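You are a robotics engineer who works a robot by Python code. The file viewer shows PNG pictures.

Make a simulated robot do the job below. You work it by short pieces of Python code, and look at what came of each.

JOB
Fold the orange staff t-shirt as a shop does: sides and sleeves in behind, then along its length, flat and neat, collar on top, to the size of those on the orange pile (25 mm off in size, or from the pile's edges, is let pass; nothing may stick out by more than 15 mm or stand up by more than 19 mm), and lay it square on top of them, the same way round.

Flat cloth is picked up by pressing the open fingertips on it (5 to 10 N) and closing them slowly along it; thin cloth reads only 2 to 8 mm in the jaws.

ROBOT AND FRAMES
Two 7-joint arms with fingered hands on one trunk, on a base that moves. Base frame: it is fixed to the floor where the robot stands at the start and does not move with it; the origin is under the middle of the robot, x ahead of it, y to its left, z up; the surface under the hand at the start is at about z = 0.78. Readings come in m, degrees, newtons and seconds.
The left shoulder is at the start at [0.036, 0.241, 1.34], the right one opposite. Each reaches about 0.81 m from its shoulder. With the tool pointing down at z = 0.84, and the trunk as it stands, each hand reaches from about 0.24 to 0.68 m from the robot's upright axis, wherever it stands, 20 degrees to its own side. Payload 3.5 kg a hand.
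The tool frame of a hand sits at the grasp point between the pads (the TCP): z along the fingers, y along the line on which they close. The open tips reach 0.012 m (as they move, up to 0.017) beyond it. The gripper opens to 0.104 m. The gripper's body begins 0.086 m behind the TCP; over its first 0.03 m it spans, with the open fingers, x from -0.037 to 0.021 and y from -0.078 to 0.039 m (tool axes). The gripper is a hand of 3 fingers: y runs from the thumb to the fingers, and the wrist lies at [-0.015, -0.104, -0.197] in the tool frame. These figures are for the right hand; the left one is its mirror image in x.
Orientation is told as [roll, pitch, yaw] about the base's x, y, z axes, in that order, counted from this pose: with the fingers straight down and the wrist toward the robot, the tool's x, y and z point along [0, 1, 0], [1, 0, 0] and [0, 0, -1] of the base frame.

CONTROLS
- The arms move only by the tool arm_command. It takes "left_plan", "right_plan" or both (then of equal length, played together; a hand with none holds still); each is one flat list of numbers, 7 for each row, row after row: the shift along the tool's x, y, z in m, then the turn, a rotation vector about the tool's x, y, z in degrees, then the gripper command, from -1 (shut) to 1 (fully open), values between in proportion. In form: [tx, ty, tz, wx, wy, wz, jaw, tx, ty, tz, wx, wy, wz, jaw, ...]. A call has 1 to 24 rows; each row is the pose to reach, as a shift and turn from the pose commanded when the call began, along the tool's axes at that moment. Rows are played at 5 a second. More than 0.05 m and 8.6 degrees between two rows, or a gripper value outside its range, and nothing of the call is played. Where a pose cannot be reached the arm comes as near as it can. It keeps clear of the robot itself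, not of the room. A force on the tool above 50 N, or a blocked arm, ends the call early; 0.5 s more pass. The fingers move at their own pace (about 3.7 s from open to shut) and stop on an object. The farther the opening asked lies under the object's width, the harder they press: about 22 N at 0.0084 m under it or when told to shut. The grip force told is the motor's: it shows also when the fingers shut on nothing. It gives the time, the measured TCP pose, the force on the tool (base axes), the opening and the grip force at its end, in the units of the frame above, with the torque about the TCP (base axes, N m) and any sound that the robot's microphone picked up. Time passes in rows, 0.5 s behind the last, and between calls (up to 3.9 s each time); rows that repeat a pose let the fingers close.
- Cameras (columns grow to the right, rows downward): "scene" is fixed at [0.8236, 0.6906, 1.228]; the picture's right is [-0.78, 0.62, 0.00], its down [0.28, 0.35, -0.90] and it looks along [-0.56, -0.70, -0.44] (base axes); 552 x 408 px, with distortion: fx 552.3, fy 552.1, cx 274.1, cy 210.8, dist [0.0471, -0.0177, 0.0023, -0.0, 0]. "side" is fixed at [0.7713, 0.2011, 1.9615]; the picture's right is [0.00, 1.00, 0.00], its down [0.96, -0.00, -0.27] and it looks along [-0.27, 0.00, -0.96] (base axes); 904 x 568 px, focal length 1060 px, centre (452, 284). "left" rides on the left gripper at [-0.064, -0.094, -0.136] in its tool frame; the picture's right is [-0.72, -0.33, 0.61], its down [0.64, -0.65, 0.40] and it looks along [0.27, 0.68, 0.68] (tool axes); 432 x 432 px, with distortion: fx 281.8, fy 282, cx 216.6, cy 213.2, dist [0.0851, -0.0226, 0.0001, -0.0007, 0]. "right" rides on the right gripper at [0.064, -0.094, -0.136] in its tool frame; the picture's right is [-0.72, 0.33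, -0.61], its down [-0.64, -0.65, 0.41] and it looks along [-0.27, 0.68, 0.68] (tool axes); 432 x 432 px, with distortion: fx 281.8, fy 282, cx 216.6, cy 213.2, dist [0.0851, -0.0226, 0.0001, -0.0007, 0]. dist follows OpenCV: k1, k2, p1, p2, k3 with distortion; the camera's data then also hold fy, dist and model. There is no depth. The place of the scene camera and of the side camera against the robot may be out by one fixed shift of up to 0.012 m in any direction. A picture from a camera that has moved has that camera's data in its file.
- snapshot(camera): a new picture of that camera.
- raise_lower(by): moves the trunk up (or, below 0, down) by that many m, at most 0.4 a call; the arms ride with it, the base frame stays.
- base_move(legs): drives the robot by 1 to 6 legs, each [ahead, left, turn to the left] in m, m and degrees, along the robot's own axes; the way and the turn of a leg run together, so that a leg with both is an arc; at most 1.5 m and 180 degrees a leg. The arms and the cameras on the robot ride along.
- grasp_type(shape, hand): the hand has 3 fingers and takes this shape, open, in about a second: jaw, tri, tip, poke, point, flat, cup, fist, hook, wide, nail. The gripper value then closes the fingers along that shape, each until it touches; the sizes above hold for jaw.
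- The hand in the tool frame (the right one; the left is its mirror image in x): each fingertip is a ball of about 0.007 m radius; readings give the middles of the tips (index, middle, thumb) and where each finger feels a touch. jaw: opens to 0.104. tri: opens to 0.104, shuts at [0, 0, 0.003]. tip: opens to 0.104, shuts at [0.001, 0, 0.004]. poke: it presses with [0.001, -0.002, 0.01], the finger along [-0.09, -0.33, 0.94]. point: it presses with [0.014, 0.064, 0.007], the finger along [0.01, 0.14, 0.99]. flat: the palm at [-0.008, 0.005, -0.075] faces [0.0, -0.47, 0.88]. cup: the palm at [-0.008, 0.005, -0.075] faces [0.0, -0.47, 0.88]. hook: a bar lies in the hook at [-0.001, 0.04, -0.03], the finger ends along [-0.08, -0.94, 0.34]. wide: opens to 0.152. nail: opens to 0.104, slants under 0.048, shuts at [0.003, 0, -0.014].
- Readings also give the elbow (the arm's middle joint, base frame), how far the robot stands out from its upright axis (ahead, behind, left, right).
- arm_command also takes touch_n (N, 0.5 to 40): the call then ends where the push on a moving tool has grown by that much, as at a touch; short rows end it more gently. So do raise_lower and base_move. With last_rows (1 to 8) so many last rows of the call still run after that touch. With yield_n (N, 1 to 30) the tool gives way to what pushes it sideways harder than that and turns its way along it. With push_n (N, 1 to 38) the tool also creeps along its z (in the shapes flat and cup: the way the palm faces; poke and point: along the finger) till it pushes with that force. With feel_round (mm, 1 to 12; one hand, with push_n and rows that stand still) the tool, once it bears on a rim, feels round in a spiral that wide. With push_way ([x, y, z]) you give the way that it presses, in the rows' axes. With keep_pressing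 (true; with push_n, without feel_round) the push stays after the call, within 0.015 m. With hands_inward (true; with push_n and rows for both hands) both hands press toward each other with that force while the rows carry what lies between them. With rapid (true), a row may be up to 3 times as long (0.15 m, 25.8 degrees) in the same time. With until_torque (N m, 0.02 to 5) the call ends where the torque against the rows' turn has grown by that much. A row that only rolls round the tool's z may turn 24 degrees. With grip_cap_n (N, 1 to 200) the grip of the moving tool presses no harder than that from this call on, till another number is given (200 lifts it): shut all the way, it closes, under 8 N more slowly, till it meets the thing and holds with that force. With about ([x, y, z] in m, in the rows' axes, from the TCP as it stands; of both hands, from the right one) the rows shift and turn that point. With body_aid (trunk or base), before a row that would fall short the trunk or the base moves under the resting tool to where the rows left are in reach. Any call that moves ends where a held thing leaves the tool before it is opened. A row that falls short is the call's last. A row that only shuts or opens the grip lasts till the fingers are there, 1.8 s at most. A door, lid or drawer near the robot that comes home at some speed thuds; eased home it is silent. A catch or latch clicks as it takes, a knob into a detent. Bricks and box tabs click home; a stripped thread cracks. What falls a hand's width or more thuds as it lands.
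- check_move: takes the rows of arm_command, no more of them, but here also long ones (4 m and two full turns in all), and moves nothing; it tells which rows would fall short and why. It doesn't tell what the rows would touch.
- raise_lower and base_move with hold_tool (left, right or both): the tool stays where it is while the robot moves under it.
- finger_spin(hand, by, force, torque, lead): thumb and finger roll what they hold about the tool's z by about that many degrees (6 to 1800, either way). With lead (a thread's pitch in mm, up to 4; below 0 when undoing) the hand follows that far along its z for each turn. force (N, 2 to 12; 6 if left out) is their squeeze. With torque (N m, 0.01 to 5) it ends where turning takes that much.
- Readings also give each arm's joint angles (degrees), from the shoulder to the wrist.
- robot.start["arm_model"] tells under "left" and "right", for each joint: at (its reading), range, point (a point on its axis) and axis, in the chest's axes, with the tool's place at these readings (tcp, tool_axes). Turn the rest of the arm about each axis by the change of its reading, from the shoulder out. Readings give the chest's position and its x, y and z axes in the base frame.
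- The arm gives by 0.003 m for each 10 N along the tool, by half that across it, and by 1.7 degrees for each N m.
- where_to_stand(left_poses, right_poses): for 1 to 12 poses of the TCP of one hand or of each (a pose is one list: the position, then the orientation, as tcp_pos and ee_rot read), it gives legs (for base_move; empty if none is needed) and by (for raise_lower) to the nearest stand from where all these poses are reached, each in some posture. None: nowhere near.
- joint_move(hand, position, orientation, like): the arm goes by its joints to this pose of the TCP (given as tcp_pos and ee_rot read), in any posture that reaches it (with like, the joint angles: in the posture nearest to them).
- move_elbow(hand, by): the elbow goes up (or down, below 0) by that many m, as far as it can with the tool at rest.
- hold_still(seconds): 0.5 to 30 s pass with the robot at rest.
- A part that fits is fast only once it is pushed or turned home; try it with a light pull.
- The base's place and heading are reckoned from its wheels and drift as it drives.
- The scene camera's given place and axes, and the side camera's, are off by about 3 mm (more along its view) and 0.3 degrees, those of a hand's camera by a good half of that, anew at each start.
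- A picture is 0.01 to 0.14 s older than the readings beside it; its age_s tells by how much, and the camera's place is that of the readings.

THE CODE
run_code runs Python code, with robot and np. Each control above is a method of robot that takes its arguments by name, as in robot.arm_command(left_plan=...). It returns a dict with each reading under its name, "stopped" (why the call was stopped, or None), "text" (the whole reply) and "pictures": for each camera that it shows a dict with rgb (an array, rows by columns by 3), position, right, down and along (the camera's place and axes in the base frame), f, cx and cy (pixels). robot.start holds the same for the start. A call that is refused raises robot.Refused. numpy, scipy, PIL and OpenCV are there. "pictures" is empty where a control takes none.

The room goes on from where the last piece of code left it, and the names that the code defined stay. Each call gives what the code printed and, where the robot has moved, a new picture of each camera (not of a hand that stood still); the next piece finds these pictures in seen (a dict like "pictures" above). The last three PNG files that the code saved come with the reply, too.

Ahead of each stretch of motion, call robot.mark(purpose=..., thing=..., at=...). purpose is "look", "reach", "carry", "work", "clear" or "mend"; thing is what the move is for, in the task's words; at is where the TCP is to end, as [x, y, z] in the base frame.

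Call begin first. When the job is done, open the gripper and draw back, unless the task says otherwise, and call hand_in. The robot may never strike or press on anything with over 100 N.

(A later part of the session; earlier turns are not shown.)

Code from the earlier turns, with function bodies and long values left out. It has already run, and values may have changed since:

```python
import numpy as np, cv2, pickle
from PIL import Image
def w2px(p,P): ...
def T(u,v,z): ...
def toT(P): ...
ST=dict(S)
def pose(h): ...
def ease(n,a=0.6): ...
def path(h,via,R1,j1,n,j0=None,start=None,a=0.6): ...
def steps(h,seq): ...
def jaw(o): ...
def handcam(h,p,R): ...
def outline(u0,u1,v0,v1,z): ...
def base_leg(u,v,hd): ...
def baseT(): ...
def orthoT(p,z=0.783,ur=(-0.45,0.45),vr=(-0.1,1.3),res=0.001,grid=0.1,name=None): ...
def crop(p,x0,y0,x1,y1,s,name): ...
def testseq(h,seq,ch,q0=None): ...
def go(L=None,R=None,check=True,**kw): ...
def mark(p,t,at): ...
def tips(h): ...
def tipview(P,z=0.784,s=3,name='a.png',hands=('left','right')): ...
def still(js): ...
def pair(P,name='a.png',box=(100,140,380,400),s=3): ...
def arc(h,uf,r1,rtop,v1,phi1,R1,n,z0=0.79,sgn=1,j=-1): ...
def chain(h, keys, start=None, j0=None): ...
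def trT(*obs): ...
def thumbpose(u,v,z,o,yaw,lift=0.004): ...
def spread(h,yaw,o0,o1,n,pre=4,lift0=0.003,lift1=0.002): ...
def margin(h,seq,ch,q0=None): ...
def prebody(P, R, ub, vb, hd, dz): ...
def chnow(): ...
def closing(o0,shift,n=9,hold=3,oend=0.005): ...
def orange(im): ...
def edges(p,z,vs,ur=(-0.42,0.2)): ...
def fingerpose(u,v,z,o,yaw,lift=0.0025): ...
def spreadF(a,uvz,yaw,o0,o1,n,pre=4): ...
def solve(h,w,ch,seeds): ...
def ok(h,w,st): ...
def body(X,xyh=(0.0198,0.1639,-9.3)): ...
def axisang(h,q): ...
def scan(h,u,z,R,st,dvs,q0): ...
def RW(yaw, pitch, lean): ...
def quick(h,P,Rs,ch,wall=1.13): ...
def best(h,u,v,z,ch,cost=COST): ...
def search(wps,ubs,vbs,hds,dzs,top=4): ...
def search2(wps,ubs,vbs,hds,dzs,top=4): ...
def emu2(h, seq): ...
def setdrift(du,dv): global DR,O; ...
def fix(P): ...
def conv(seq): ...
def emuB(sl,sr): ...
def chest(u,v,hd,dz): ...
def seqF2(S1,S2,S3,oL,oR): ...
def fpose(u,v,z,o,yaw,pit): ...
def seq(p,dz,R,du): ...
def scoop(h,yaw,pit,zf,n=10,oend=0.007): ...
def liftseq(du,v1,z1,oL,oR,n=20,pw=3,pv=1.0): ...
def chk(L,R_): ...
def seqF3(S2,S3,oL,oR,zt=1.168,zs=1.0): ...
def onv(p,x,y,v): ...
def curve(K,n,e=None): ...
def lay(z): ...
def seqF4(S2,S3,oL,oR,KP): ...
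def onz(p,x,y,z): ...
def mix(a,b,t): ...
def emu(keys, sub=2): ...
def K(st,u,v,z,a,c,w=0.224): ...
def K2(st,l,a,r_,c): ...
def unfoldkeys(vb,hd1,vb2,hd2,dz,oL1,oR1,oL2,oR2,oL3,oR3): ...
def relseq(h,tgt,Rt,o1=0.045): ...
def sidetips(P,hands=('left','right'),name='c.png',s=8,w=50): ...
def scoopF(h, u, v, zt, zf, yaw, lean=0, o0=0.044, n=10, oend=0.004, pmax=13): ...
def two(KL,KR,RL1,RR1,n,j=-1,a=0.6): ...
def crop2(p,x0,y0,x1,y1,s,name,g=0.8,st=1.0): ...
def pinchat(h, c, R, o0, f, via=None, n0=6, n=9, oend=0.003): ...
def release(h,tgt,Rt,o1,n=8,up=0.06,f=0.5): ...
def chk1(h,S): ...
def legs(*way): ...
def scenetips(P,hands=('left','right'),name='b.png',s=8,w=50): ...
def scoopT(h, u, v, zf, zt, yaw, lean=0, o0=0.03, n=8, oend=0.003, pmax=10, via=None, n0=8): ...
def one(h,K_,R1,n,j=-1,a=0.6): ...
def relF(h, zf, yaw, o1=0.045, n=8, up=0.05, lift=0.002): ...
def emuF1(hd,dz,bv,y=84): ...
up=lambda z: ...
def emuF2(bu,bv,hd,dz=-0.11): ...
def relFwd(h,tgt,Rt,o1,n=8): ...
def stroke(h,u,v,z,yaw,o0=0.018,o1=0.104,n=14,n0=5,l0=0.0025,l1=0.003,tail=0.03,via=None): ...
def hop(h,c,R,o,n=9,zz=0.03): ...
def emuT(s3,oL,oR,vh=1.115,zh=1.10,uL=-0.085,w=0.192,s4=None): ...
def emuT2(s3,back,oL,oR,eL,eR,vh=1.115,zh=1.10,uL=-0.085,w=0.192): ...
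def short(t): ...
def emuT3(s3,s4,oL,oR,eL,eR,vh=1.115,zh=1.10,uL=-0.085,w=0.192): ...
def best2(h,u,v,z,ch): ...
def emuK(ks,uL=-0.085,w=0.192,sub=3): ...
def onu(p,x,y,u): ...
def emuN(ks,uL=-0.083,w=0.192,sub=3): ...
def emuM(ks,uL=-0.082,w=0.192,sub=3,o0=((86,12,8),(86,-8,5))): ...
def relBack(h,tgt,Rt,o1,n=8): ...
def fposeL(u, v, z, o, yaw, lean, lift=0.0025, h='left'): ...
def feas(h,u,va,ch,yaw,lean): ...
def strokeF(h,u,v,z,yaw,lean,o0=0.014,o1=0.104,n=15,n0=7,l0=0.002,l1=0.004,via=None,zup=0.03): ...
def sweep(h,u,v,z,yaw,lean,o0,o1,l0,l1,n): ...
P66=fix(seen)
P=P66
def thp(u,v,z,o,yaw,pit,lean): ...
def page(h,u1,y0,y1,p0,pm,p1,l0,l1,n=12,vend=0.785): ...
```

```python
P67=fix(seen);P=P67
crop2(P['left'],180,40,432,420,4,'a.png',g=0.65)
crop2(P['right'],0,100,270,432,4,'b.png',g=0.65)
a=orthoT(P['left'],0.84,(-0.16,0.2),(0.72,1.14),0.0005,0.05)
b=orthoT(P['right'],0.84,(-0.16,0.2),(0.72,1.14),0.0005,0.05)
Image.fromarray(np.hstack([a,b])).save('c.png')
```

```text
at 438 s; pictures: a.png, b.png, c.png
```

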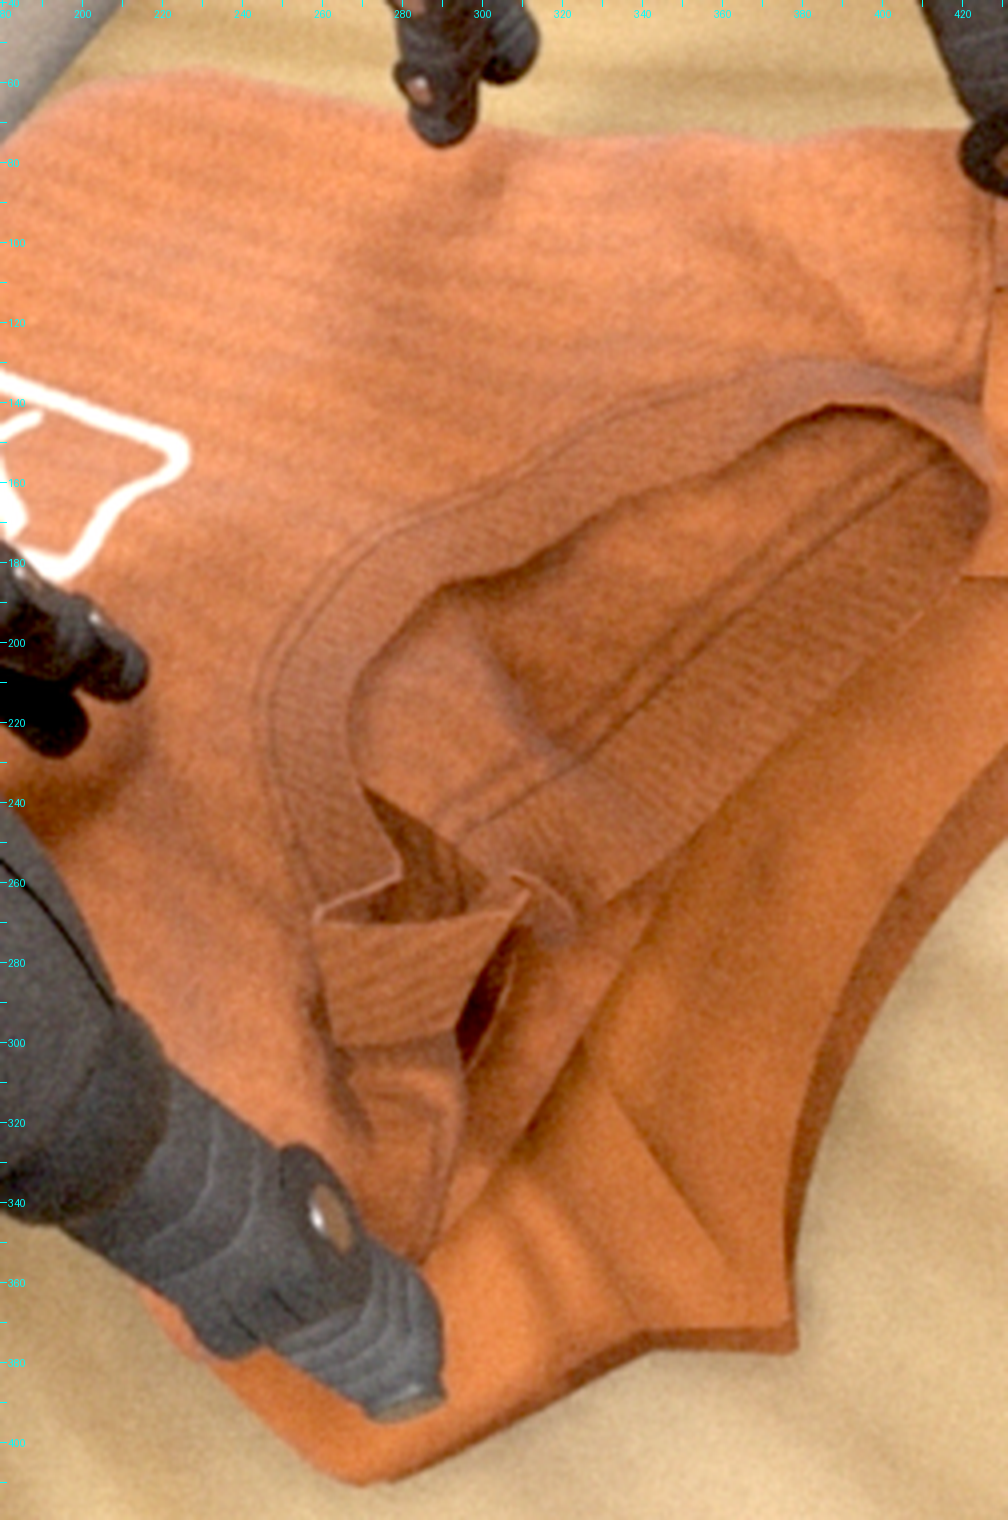

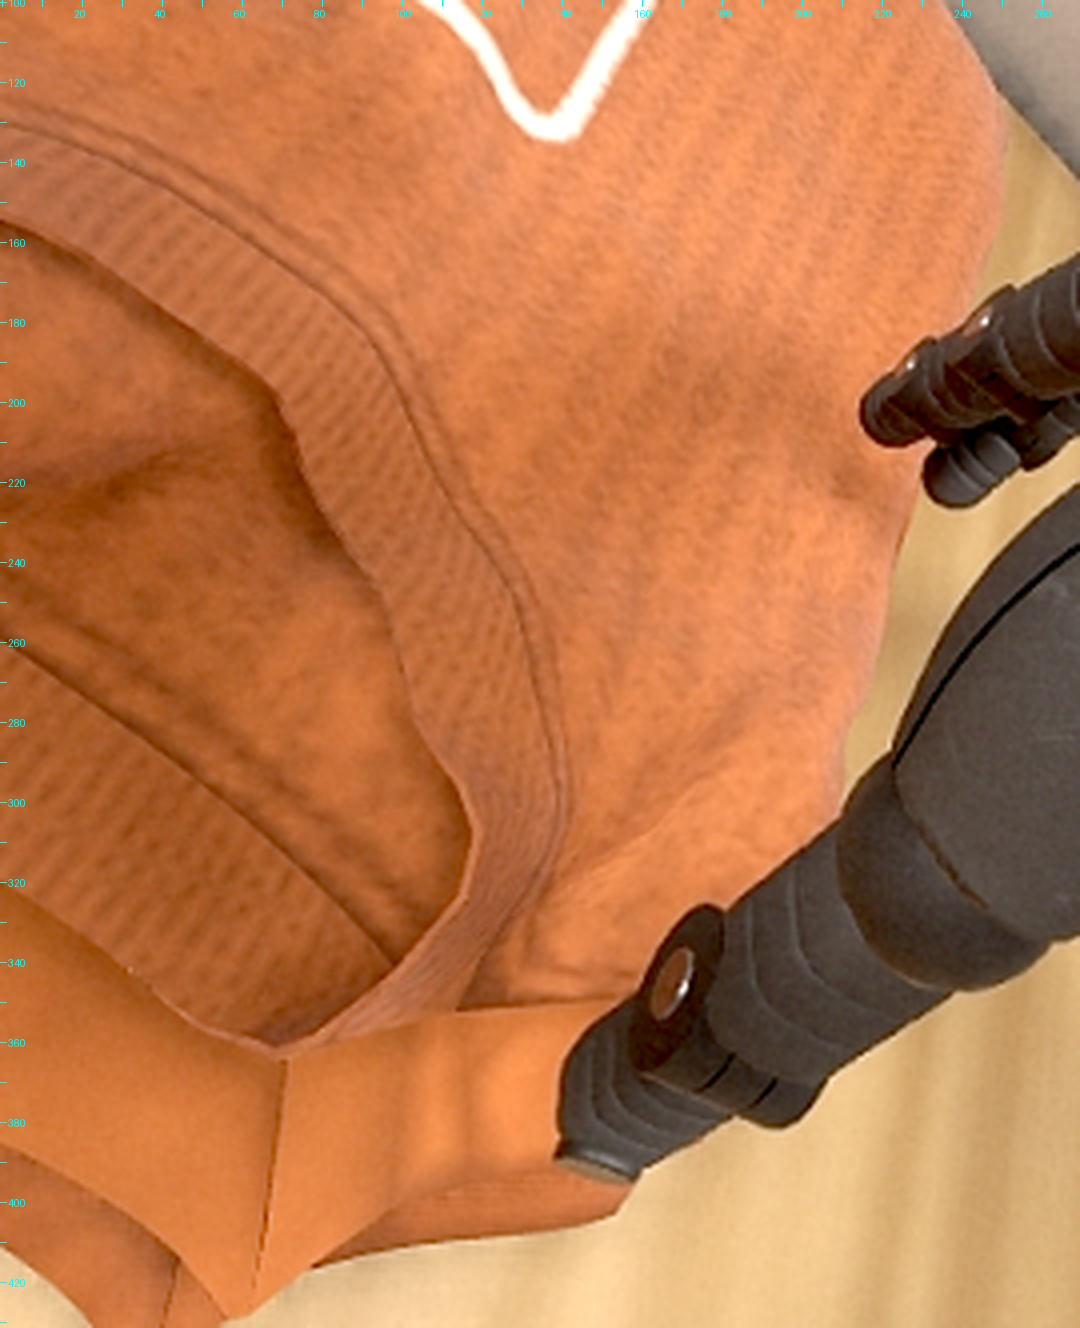

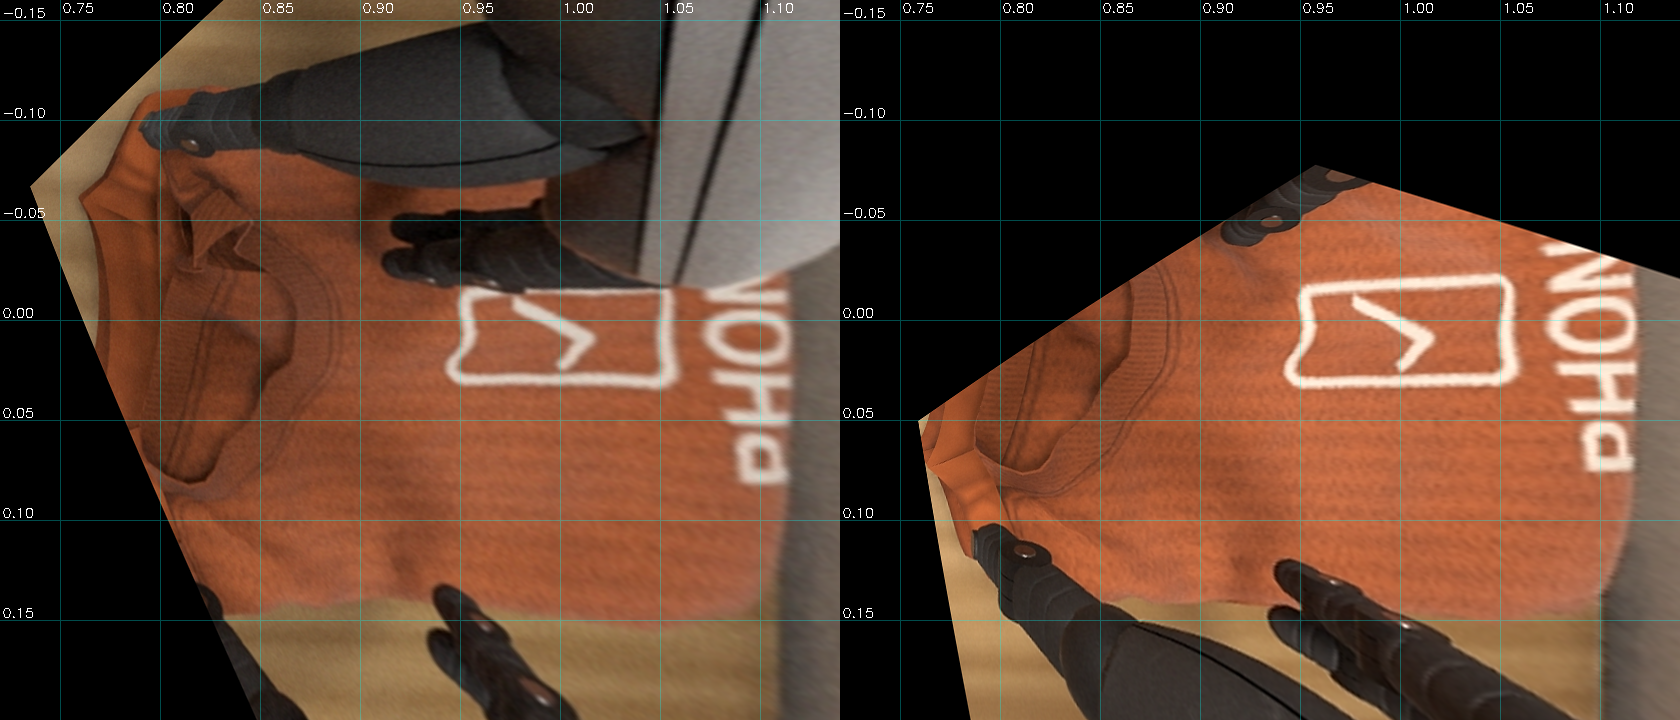

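```python
def tq(l,r_): 
    X,e=trT((P['left'],*l),(P['right'],*r_));return X.round(4),e
print('cams',toT(P['left']['position']).round(3),toT(P['right']['position']).round(3))
for nm,l,r_ in (('far tip',(427,166),(70,361)),('arch',(399,141),(116,322)),('arch2',(387,141),(117,303)),('base',(425,139),(113,351)),('neck kink',(290,185),(68,199)),('logo c',(224,152),(138,131)),('back seam',(416,155),(98,342)),('pile seam',(419,183),(71,364))):
    print(nm,tq(l,r_))
for nm,xy in (('n top1',(258,269)),('n tip',(311,265)),('n base1',(262,300)),('n base2',(293,298)),('n in',(279,258)),('n back',(323,272)),('shoulder',(293,320)),('shoulder2',(285,354)),('hem',(343,258)),('pile tip',(377,370))):
    print(nm,[onz(P['left'],*xy,z) for z in (0.825,0.84,0.86)])
```

```text
cams [-0.07   0.753  1.028] [0.007 0.767 1.007]
far tip (array([0.059, 0.788, 0.851]), array([0.002, 0.002]))
arch (array([0.071, 0.81 , 0.853]), array([0.001, 0.001]))
arch2 (array([0.066, 0.816, 0.858]), array([0., 0.]))
base (array([0.076, 0.797, 0.854]), array([0.001, 0.001]))
neck kink (array([0.018, 0.861, 0.846]), array([0.001, 0.001]))
logo c (array([0.03 , 0.952, 0.837]), array([0., 0.]))
back seam (array([0.071, 0.799, 0.844]), array([0.001, 0.001]))
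pile seam (array([0.074, 0.793, 0.809]), array([0.003, 0.003]))
n top1 [array([-0.049,  0.853,  0.825]), array([-0.05 ,  0.846,  0.84 ]), array([-0.052,  0.836,  0.86 ])]
n tip [array([-0.025,  0.821,  0.825]), array([-0.028,  0.816,  0.84 ]), array([-0.033,  0.81 ,  0.86 ])]
n base1 [array([-0.066,  0.837,  0.825]), array([-0.066,  0.83 ,  0.84 ]), array([-0.067,  0.822,  0.86 ])]
n base2 [array([-0.052,  0.819,  0.825]), array([-0.053,  0.814,  0.84 ]), array([-0.055,  0.808,  0.86 ])]
n in [array([-0.033,  0.844,  0.825]), array([-0.035,  0.837,  0.84 ]), array([-0.039,  0.828,  0.86 ])]
n back [array([-0.025,  0.812,  0.825]), array([-0.028,  0.808,  0.84 ]), array([-0.033,  0.802,  0.86 ])]
shoulder [array([-0.064,  0.811,  0.825]), array([-0.064,  0.807,  0.84 ]), array([-0.065,  0.801,  0.86 ])]
shoulder2 [array([-0.084,  0.805,  0.825]), array([-0.083,  0.801,  0.84 ]), array([-0.082,  0.796,  0.86 ])]
hem [array([-0.01 ,  0.806,  0.825]), array([-0.014,  0.802,  0.84 ]), array([-0.02 ,  0.797,  0.86 ])]
pile tip [array([-0.058,  0.762,  0.825]), array([-0.059,  0.761,  0.84 ]), array([-0.06,  0.76,  0.86])]
at 438 s; pictures: none, as the robot has not moved
```

```python
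pl=pose('left')[0];pr=pose('right')[0]
tl=T(-0.15,0.93,1.0)
L=path('left',[pl+up(0.06),tl],RW(55,5,8),jaw(0.10),12)
tr=T(0.072,0.765,0.885)
R_=path('right',[pr+up(0.03),tr+up(0.03),tr],RW(88,-22,0),jaw(0.036),12,j0=jaw(0.098))
R_=[(p,R,jaw(max(0.036,0.098-0.0056*(k+1)))) for k,(p,R,j) in enumerate(R_)]
print(steps('left',L),steps('right',R_),short(chk(L,R_)))
mark('reach','far collar corner of the orange staff t-shirt',T(0.075,0.80,0.85))
go(L,R_)
```

```text
(np.float64(0.021), np.float64(1.3)) (np.float64(0.015), np.float64(2.6)) OK
t 440.7 stopped None
  left T [-0.15  0.93  1.  ] rot [-6.5, 0.4, 61.7] F [-0.1, 0.1, -0.1] open 0.0992 gf 0.1
  right T [0.072 0.765 0.885] rot [0.3, -22.3, 94.6] F [-1.5, -0.5, 0.6] open 0.0357 gf 0.0
at 441 s; pictures: scene, right, left, side
```

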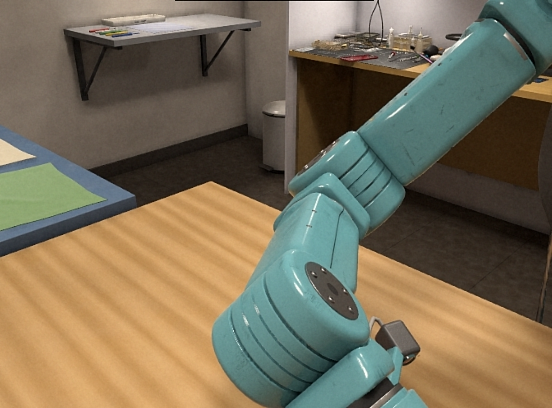

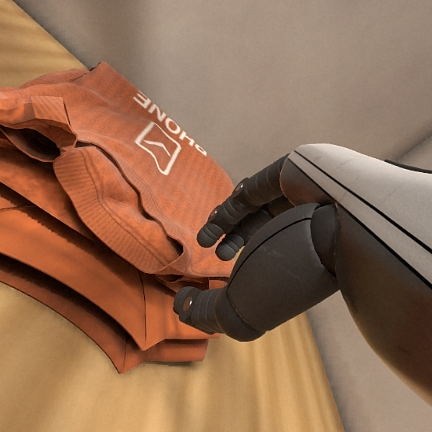

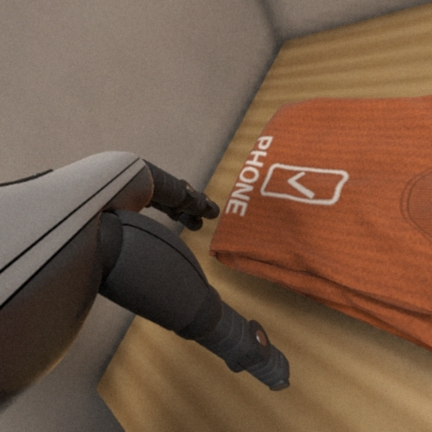

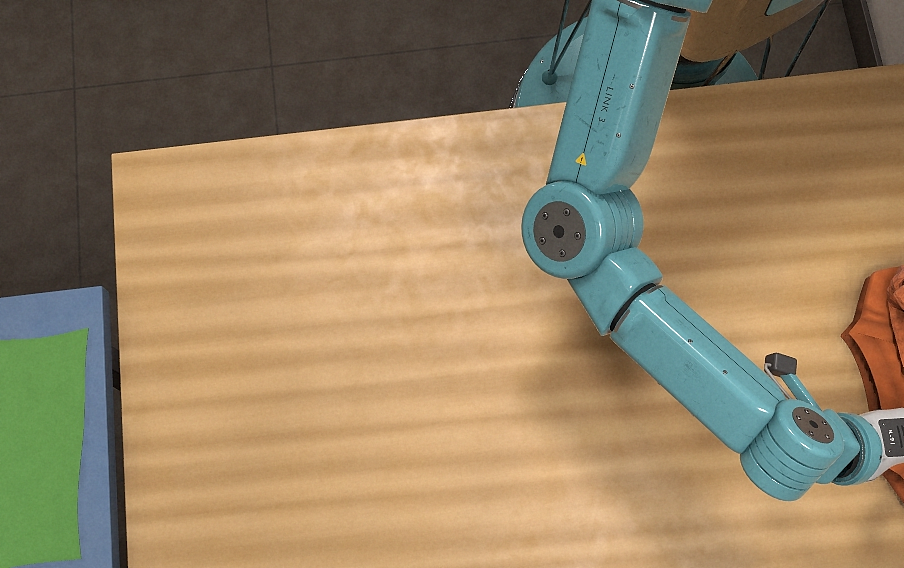

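```python
P68=fix(seen);P=P68
def level(p,f=900,size=(1400,800),look=None,name='a.png',g=0.7):
    # re-render a picture as from an upright camera at the same place, looking at a point
    c=np.array(p['position']);a=T(*look)-c;a/=np.linalg.norm(a);r=np.cross(a,[0,0,1.]);r/=np.linalg.norm(r);d=np.cross(a,r)
    X,Y=np.meshgrid(np.arange(size[0])-size[0]/2,np.arange(size[1])-size[1]/2)
    Pw=c+0.3*(a+X[...,None]/f*r+Y[...,None]/f*d);uv=np.nan_to_num(w2px(p,Pw),nan=-10).astype(np.float32)
    im=cv2.remap(p['rgb'],uv[...,0],uv[...,1],cv2.INTER_CUBIC).astype(float);hi=np.percentile(im,99.5)
    im=(np.clip(im/hi,0,1)**g*255).astype(np.uint8);Image.fromarray(im).save(name)
    return dict(rgb=im,position=c,right=r,down=d,along=a,f=f,cx=size[0]/2,cy=size[1]/2)
LV=level(P['right'],1100,(1500,900),(0.02,0.82,0.84),'a.png')
LV2=level(P['left'],1300,(1500,800),(-0.06,1.0,0.83),'b.png')
crop2(P['right'],0,50,260,380,4,'c.png',g=0.7)
```

```text
at 441 s; pictures: a.png, b.png, c.png
```

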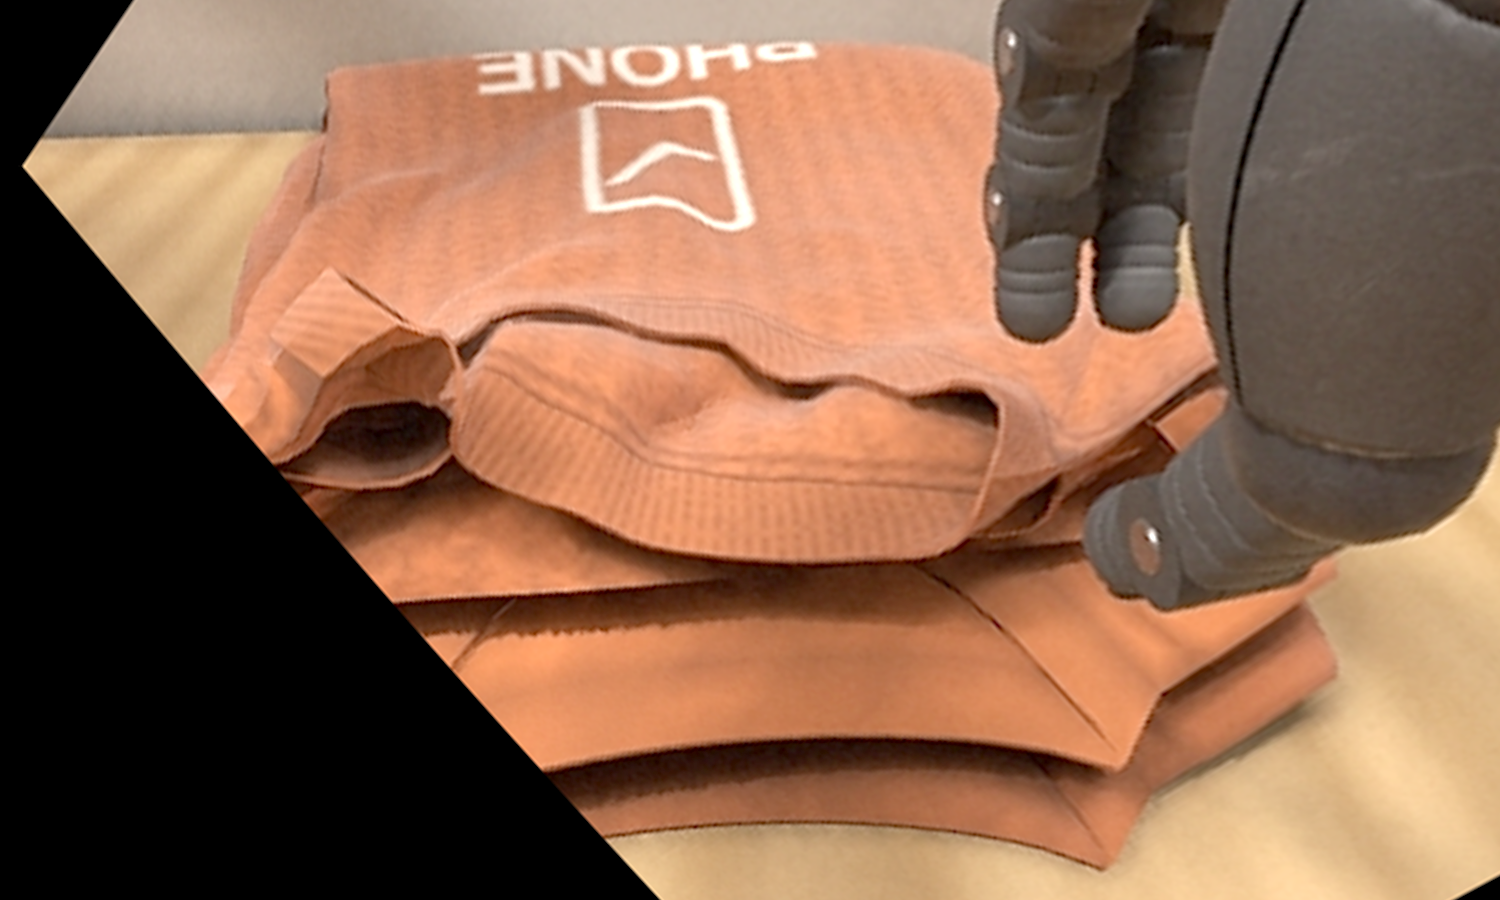

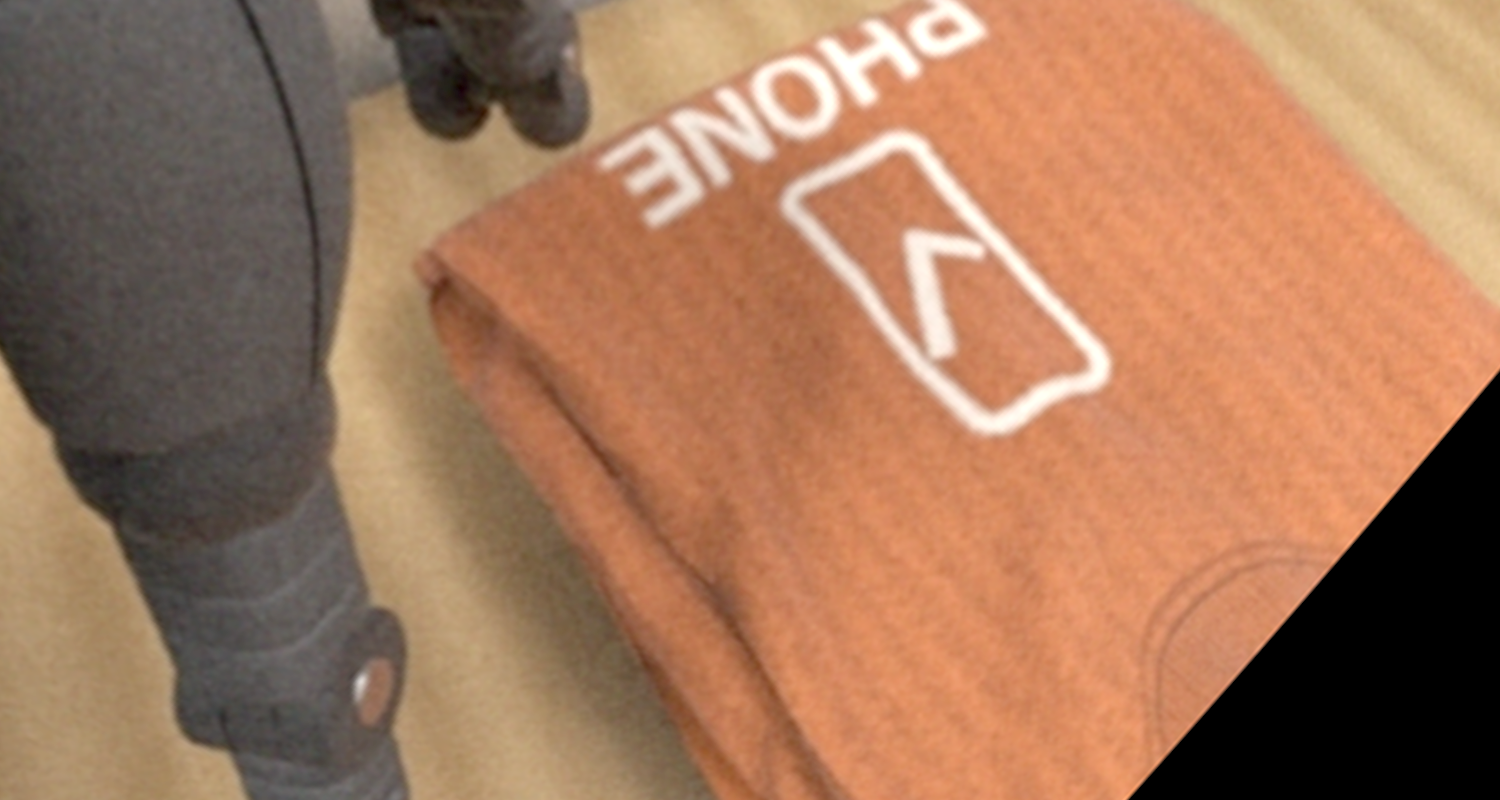

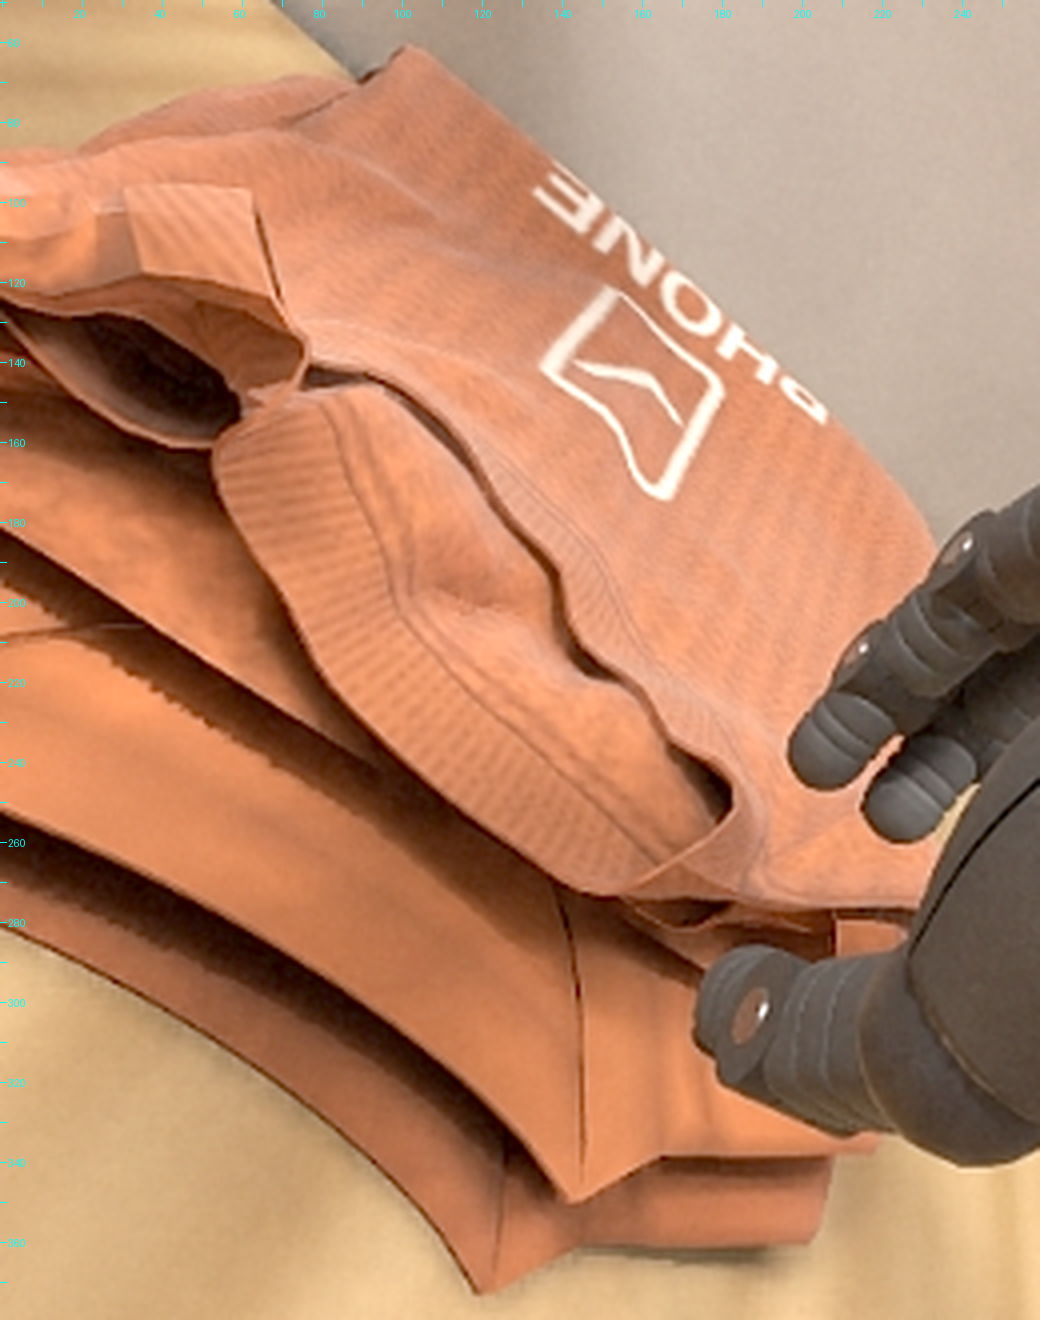

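```python
A,B,Cc=P67['left'],P67['right'],P68['right']
def t2(*o):
    X,e=trT(*o);return X.round(4),e
print('cam',toT(Cc['position']).round(3))
print('n top1',t2((A,258,269),(Cc,62,97)))
print('n tip',t2((A,311,265),(Cc,76,138)),t2((A,304,267),(Cc,68,124)))
print('n base1',t2((A,262,300),(Cc,31,96)))
print('n base2',t2((A,293,298),(Cc,35,118)))
print('n back kink',t2((A,323,272),(Cc,53,162)))
print('n shoulder',t2((A,294,325),(Cc,8,125)))
print('far tip',t2((B,70,361),(Cc,152,273)),t2((A,427,166),(Cc,152,273)))
print('far base',t2((B,113,351),(Cc,187,274)))
print('far arch',t2((B,117,303),(Cc,181,247)))
print('pile far tip',t2((B,59,428),(Cc,143,349)))
print('pile seam',t2((B,71,364),(Cc,138,273)))
print('hem',t2((A,343,258),(Cc,50,212)),t2((A,320,290),(Cc,20,193)))
print('near fold corner',t2((P68['left'],212,254),(Cc,101,61)))
for nm,l,r_ in (('E',(227,212),(133,96)),('P',(272,137),(206,154)),('logoN',(333,203),(135,142)),('logoF',(347,174),(166,173))):print(nm,t2((P68['left'],*l),(Cc,*r_)))
```

```text
cam [0.002 0.629 0.975]
n top1 (array([-0.057,  0.822,  0.886]), array([0.002, 0.002]))
n tip (array([-0.036,  0.804,  0.878]), array([0.001, 0.001])) (array([-0.042,  0.804,  0.883]), array([0.001, 0.001]))
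n base1 (array([-0.068,  0.815,  0.877]), array([0.001, 0.001]))
n base2 (array([-0.057,  0.803,  0.873]), array([0.001, 0.001]))
n back kink (array([-0.035,  0.801,  0.858]), array([0.003, 0.003]))
n shoulder (array([-0.067,  0.8  ,  0.859]), array([0., 0.]))
far tip (array([0.06 , 0.788, 0.839]), array([0.003, 0.003])) (array([0.061, 0.79 , 0.84 ]), array([0.004, 0.004]))
far base (array([0.079, 0.796, 0.85 ]), array([0.001, 0.001]))
far arch (array([0.068, 0.818, 0.852]), array([0., 0.]))
pile far tip (array([0.088, 0.763, 0.8  ]), array([0., 0.]))
pile seam (array([0.058, 0.787, 0.835]), array([0.008, 0.008]))
hem (array([-0.016,  0.803,  0.825]), array([0.007, 0.007])) (array([-0.04 ,  0.807,  0.819]), array([0.004, 0.004]))
near fold corner (array([-0.123,  1.077,  0.847]), array([0.001, 0.001]))
E (array([-0.063,  1.087,  0.842]), array([0.005, 0.005]))
P (array([0.068, 1.067, 0.856]), array([0., 0.]))
logoN (array([-0.016,  0.951,  0.842]), array([0.001, 0.001]))
logoF (array([0.031, 0.953, 0.835]), array([0.001, 0.001]))
at 441 s; pictures: none, as the robot has not moved
```

```python
def scoopK(h,keys,yaw,pit,lean=0,n0=7,n=8,hold=2,zup=0.02):
    # keys: thumb (u,v,z,o) from open to shut
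    Kk=np.array(keys,float);a=thp(*Kk[0],yaw,pit,lean)
    S=path(h,[a[0]+up(zup),a[0]],a[1],a[2],n0,j0=jaw(ST[h+'_opening']))
    for t in np.arange(1,n+1)/n:
        o=Kk[0,3]*(1-t);q=[np.interp(-max(o,Kk[-1,3]),-Kk[:,3],Kk[:,i]) for i in range(3)]
        p,R,j=thp(*q,max(o,Kk[-1,3]),yaw,pit,lean);S.append((p,R,jaw(o)))
    return S+[S[-1]]*hold
S=scoopK('right',[(0.075,0.777,0.833,0.036),(0.075,0.793,0.836,0.02),(0.075,0.802,0.843,0.003)],92,-35)
print(steps('right',S),chk1('right',S))
mark('work','draw out the far collar corner of the orange staff t-shirt',T(0.09,0.78,0.84))
go(R=S);print([toT(t).round(4) for t in tips('right')],toT(ST['left_elbow']))
```

```text
(np.float64(0.01), np.float64(2.6)) every row is in reach
t 444.8 stopped None
  left T [-0.15  0.93  1.  ] rot [-6.4, 0.4, 61.8] F [-0.3, 0.2, -0.1] open 0.0992 gf 0.1
  right T [0.075 0.807 0.851] rot [-0.2, -34.7, 99.0] F [-1.6, -1.1, 0.5] open 0.0065 gf 22.1
[array([0.067, 0.817, 0.853]), array([0.086, 0.815, 0.853]), array([0.072, 0.803, 0.846])] [-0.382  1.107  1.201]
at 445 s; pictures: scene, right, side
```

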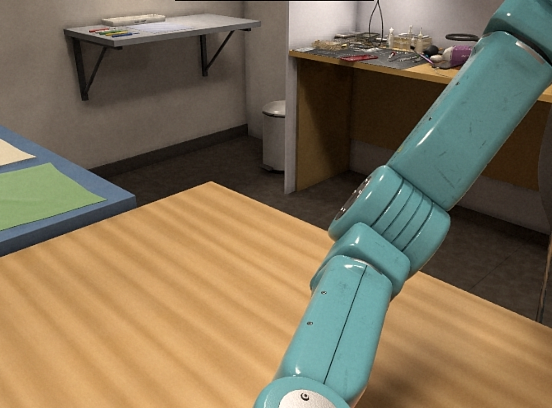

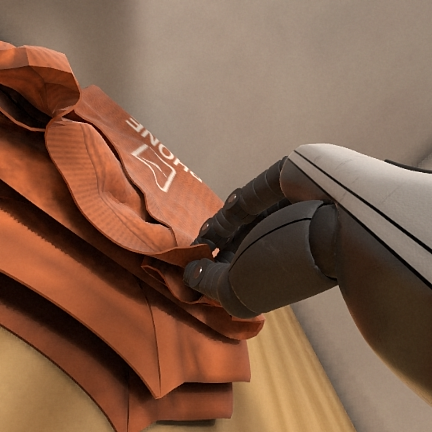

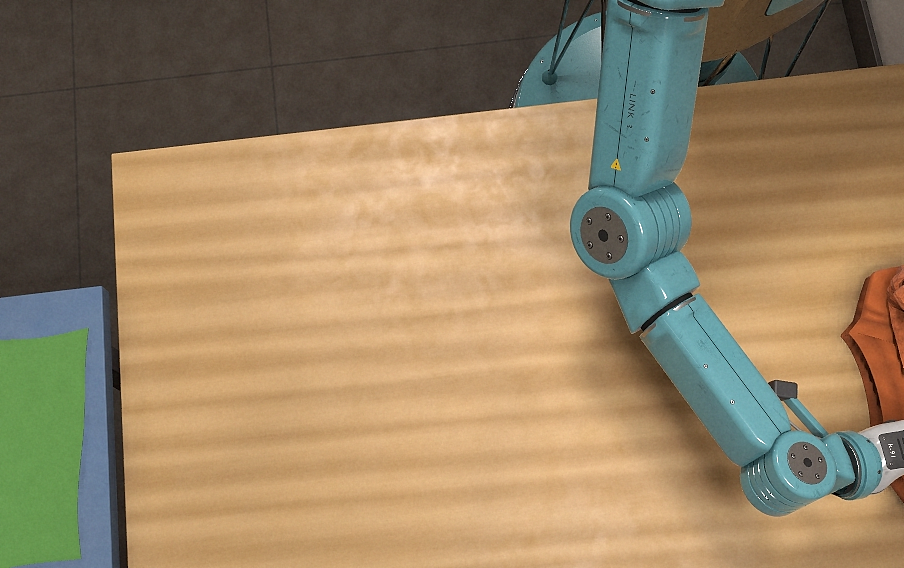

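```python
P69=fix(seen);P=P69
LV=level(P['right'],1100,(1500,900),(0.03,0.81,0.84),'a.png',g=0.55)
crop2(P['right'],100,190,290,400,6,'b.png',g=0.6)
```

```text
at 445 s; pictures: a.png, b.png
```

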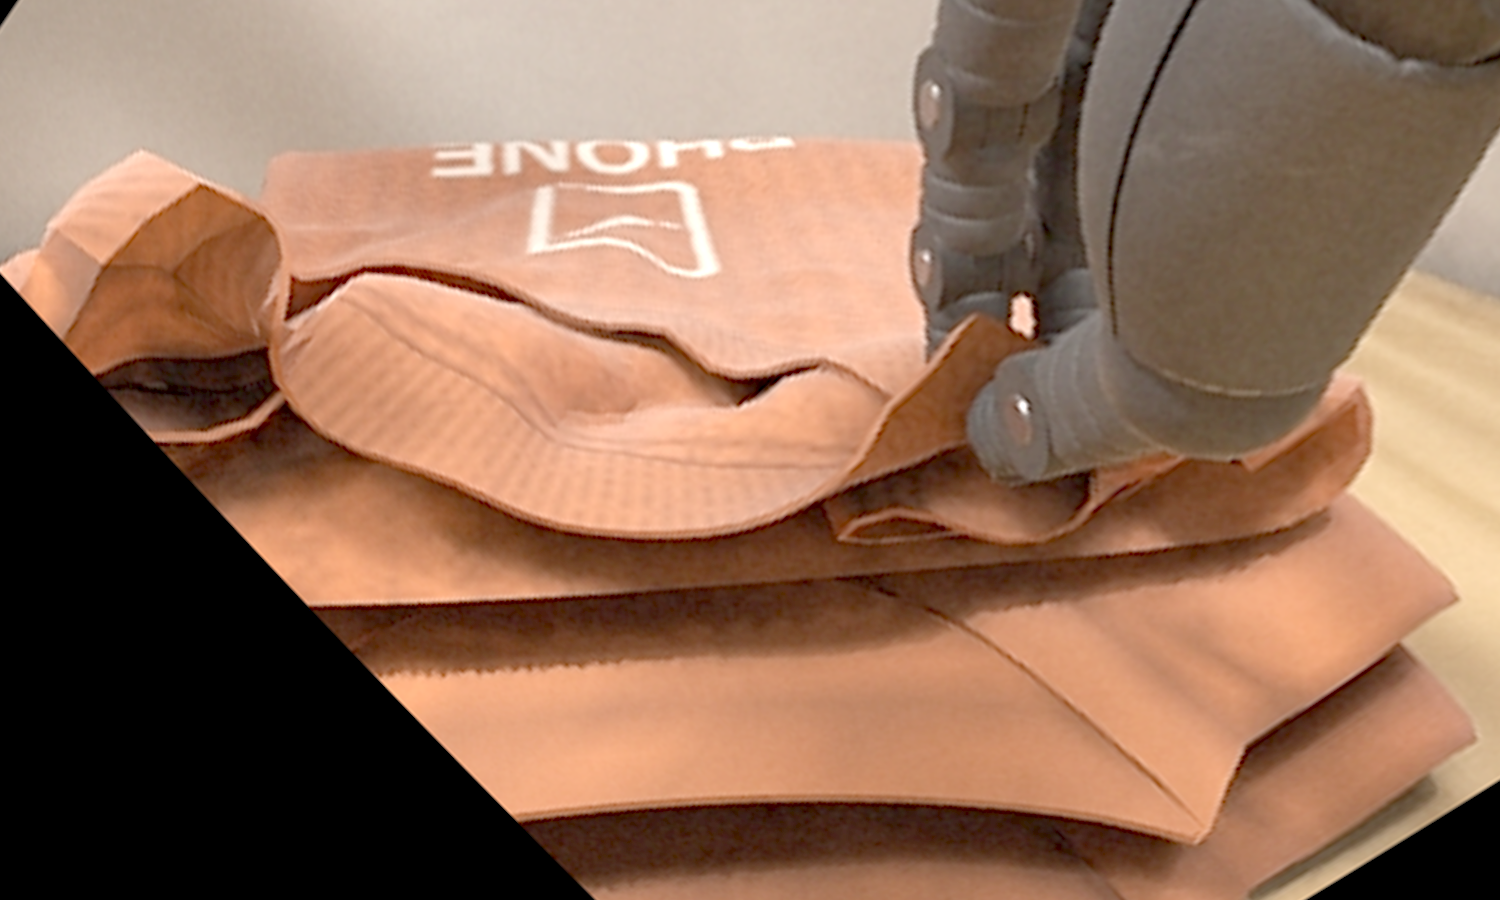

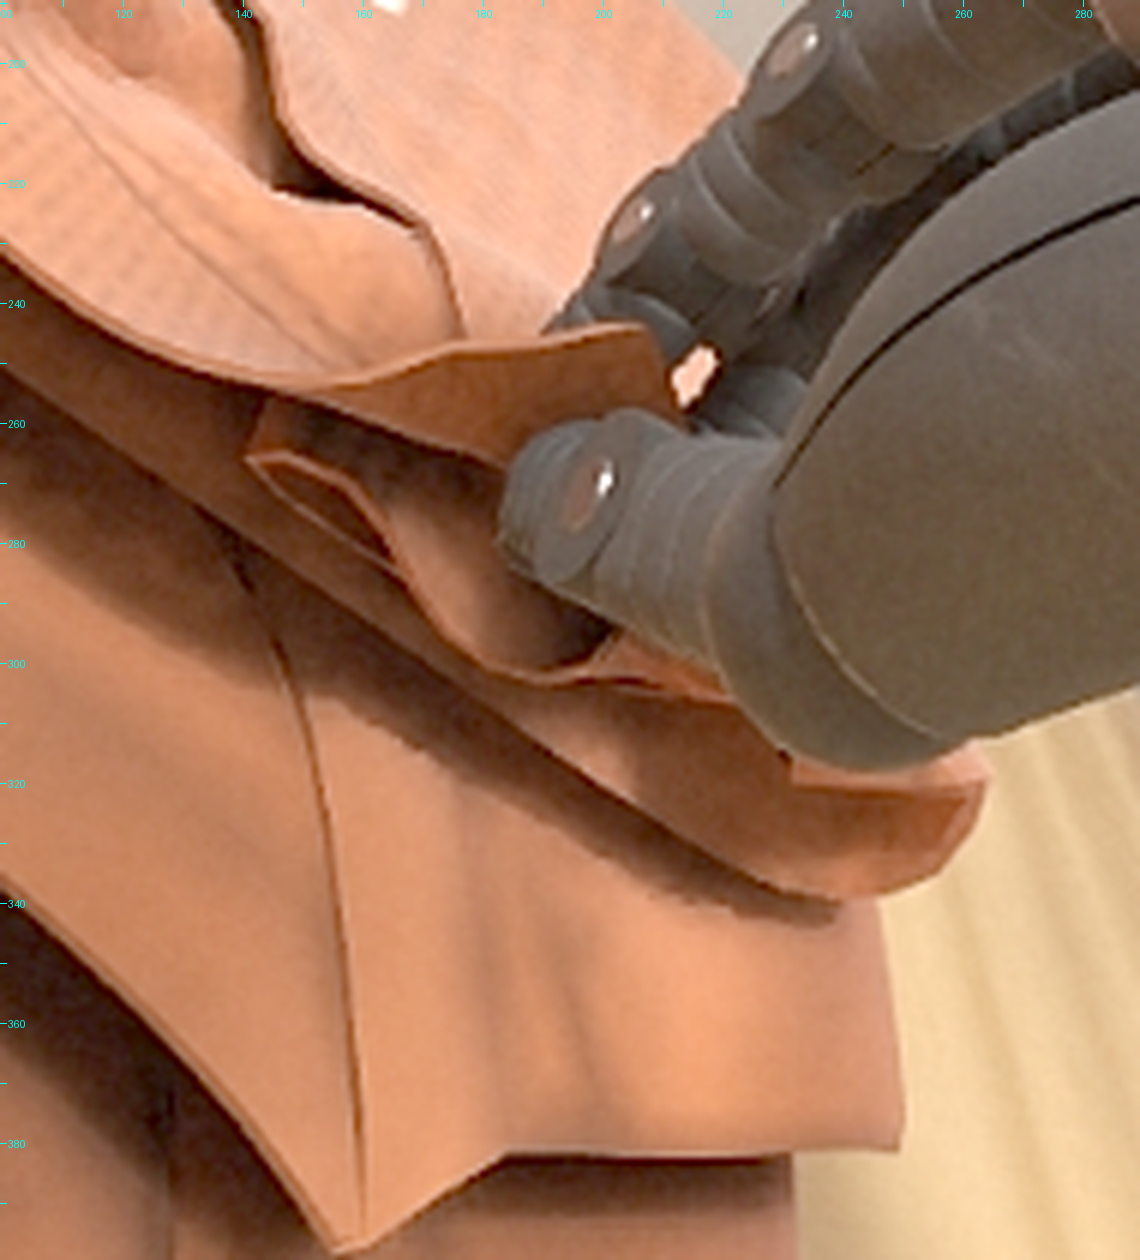

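```python
Lb=robot.snapshot(camera='left')['pictures']['left']
S=one('right',[(0.083,0.793,0.856),(0.093,0.776,0.848)],RW(95,-38,0),7)
go(R=S)
La=robot.snapshot(camera='left')['pictures']['left']
a=orthoT(Lb,0.845,(-0.17,0.2),(0.85,1.17),0.0005,0.05);b=orthoT(La,0.845,(-0.17,0.2),(0.85,1.17),0.0005,0.05)
Image.fromarray(np.hstack([a,b])).save('a.png')
```

```text
t 446.8 stopped None
  left T [-0.15  0.93  1.  ] rot [-6.4, 0.4, 61.7] F [-0.3, 0.2, -0.2] open 0.0992 gf 0.0
  right T [0.093 0.777 0.848] rot [0.0, -38.1, 101.8] F [-3.3, -0.1, 1.1] open 0.004 gf 21.8
at 447 s; pictures: scene, right, side, a.png
```

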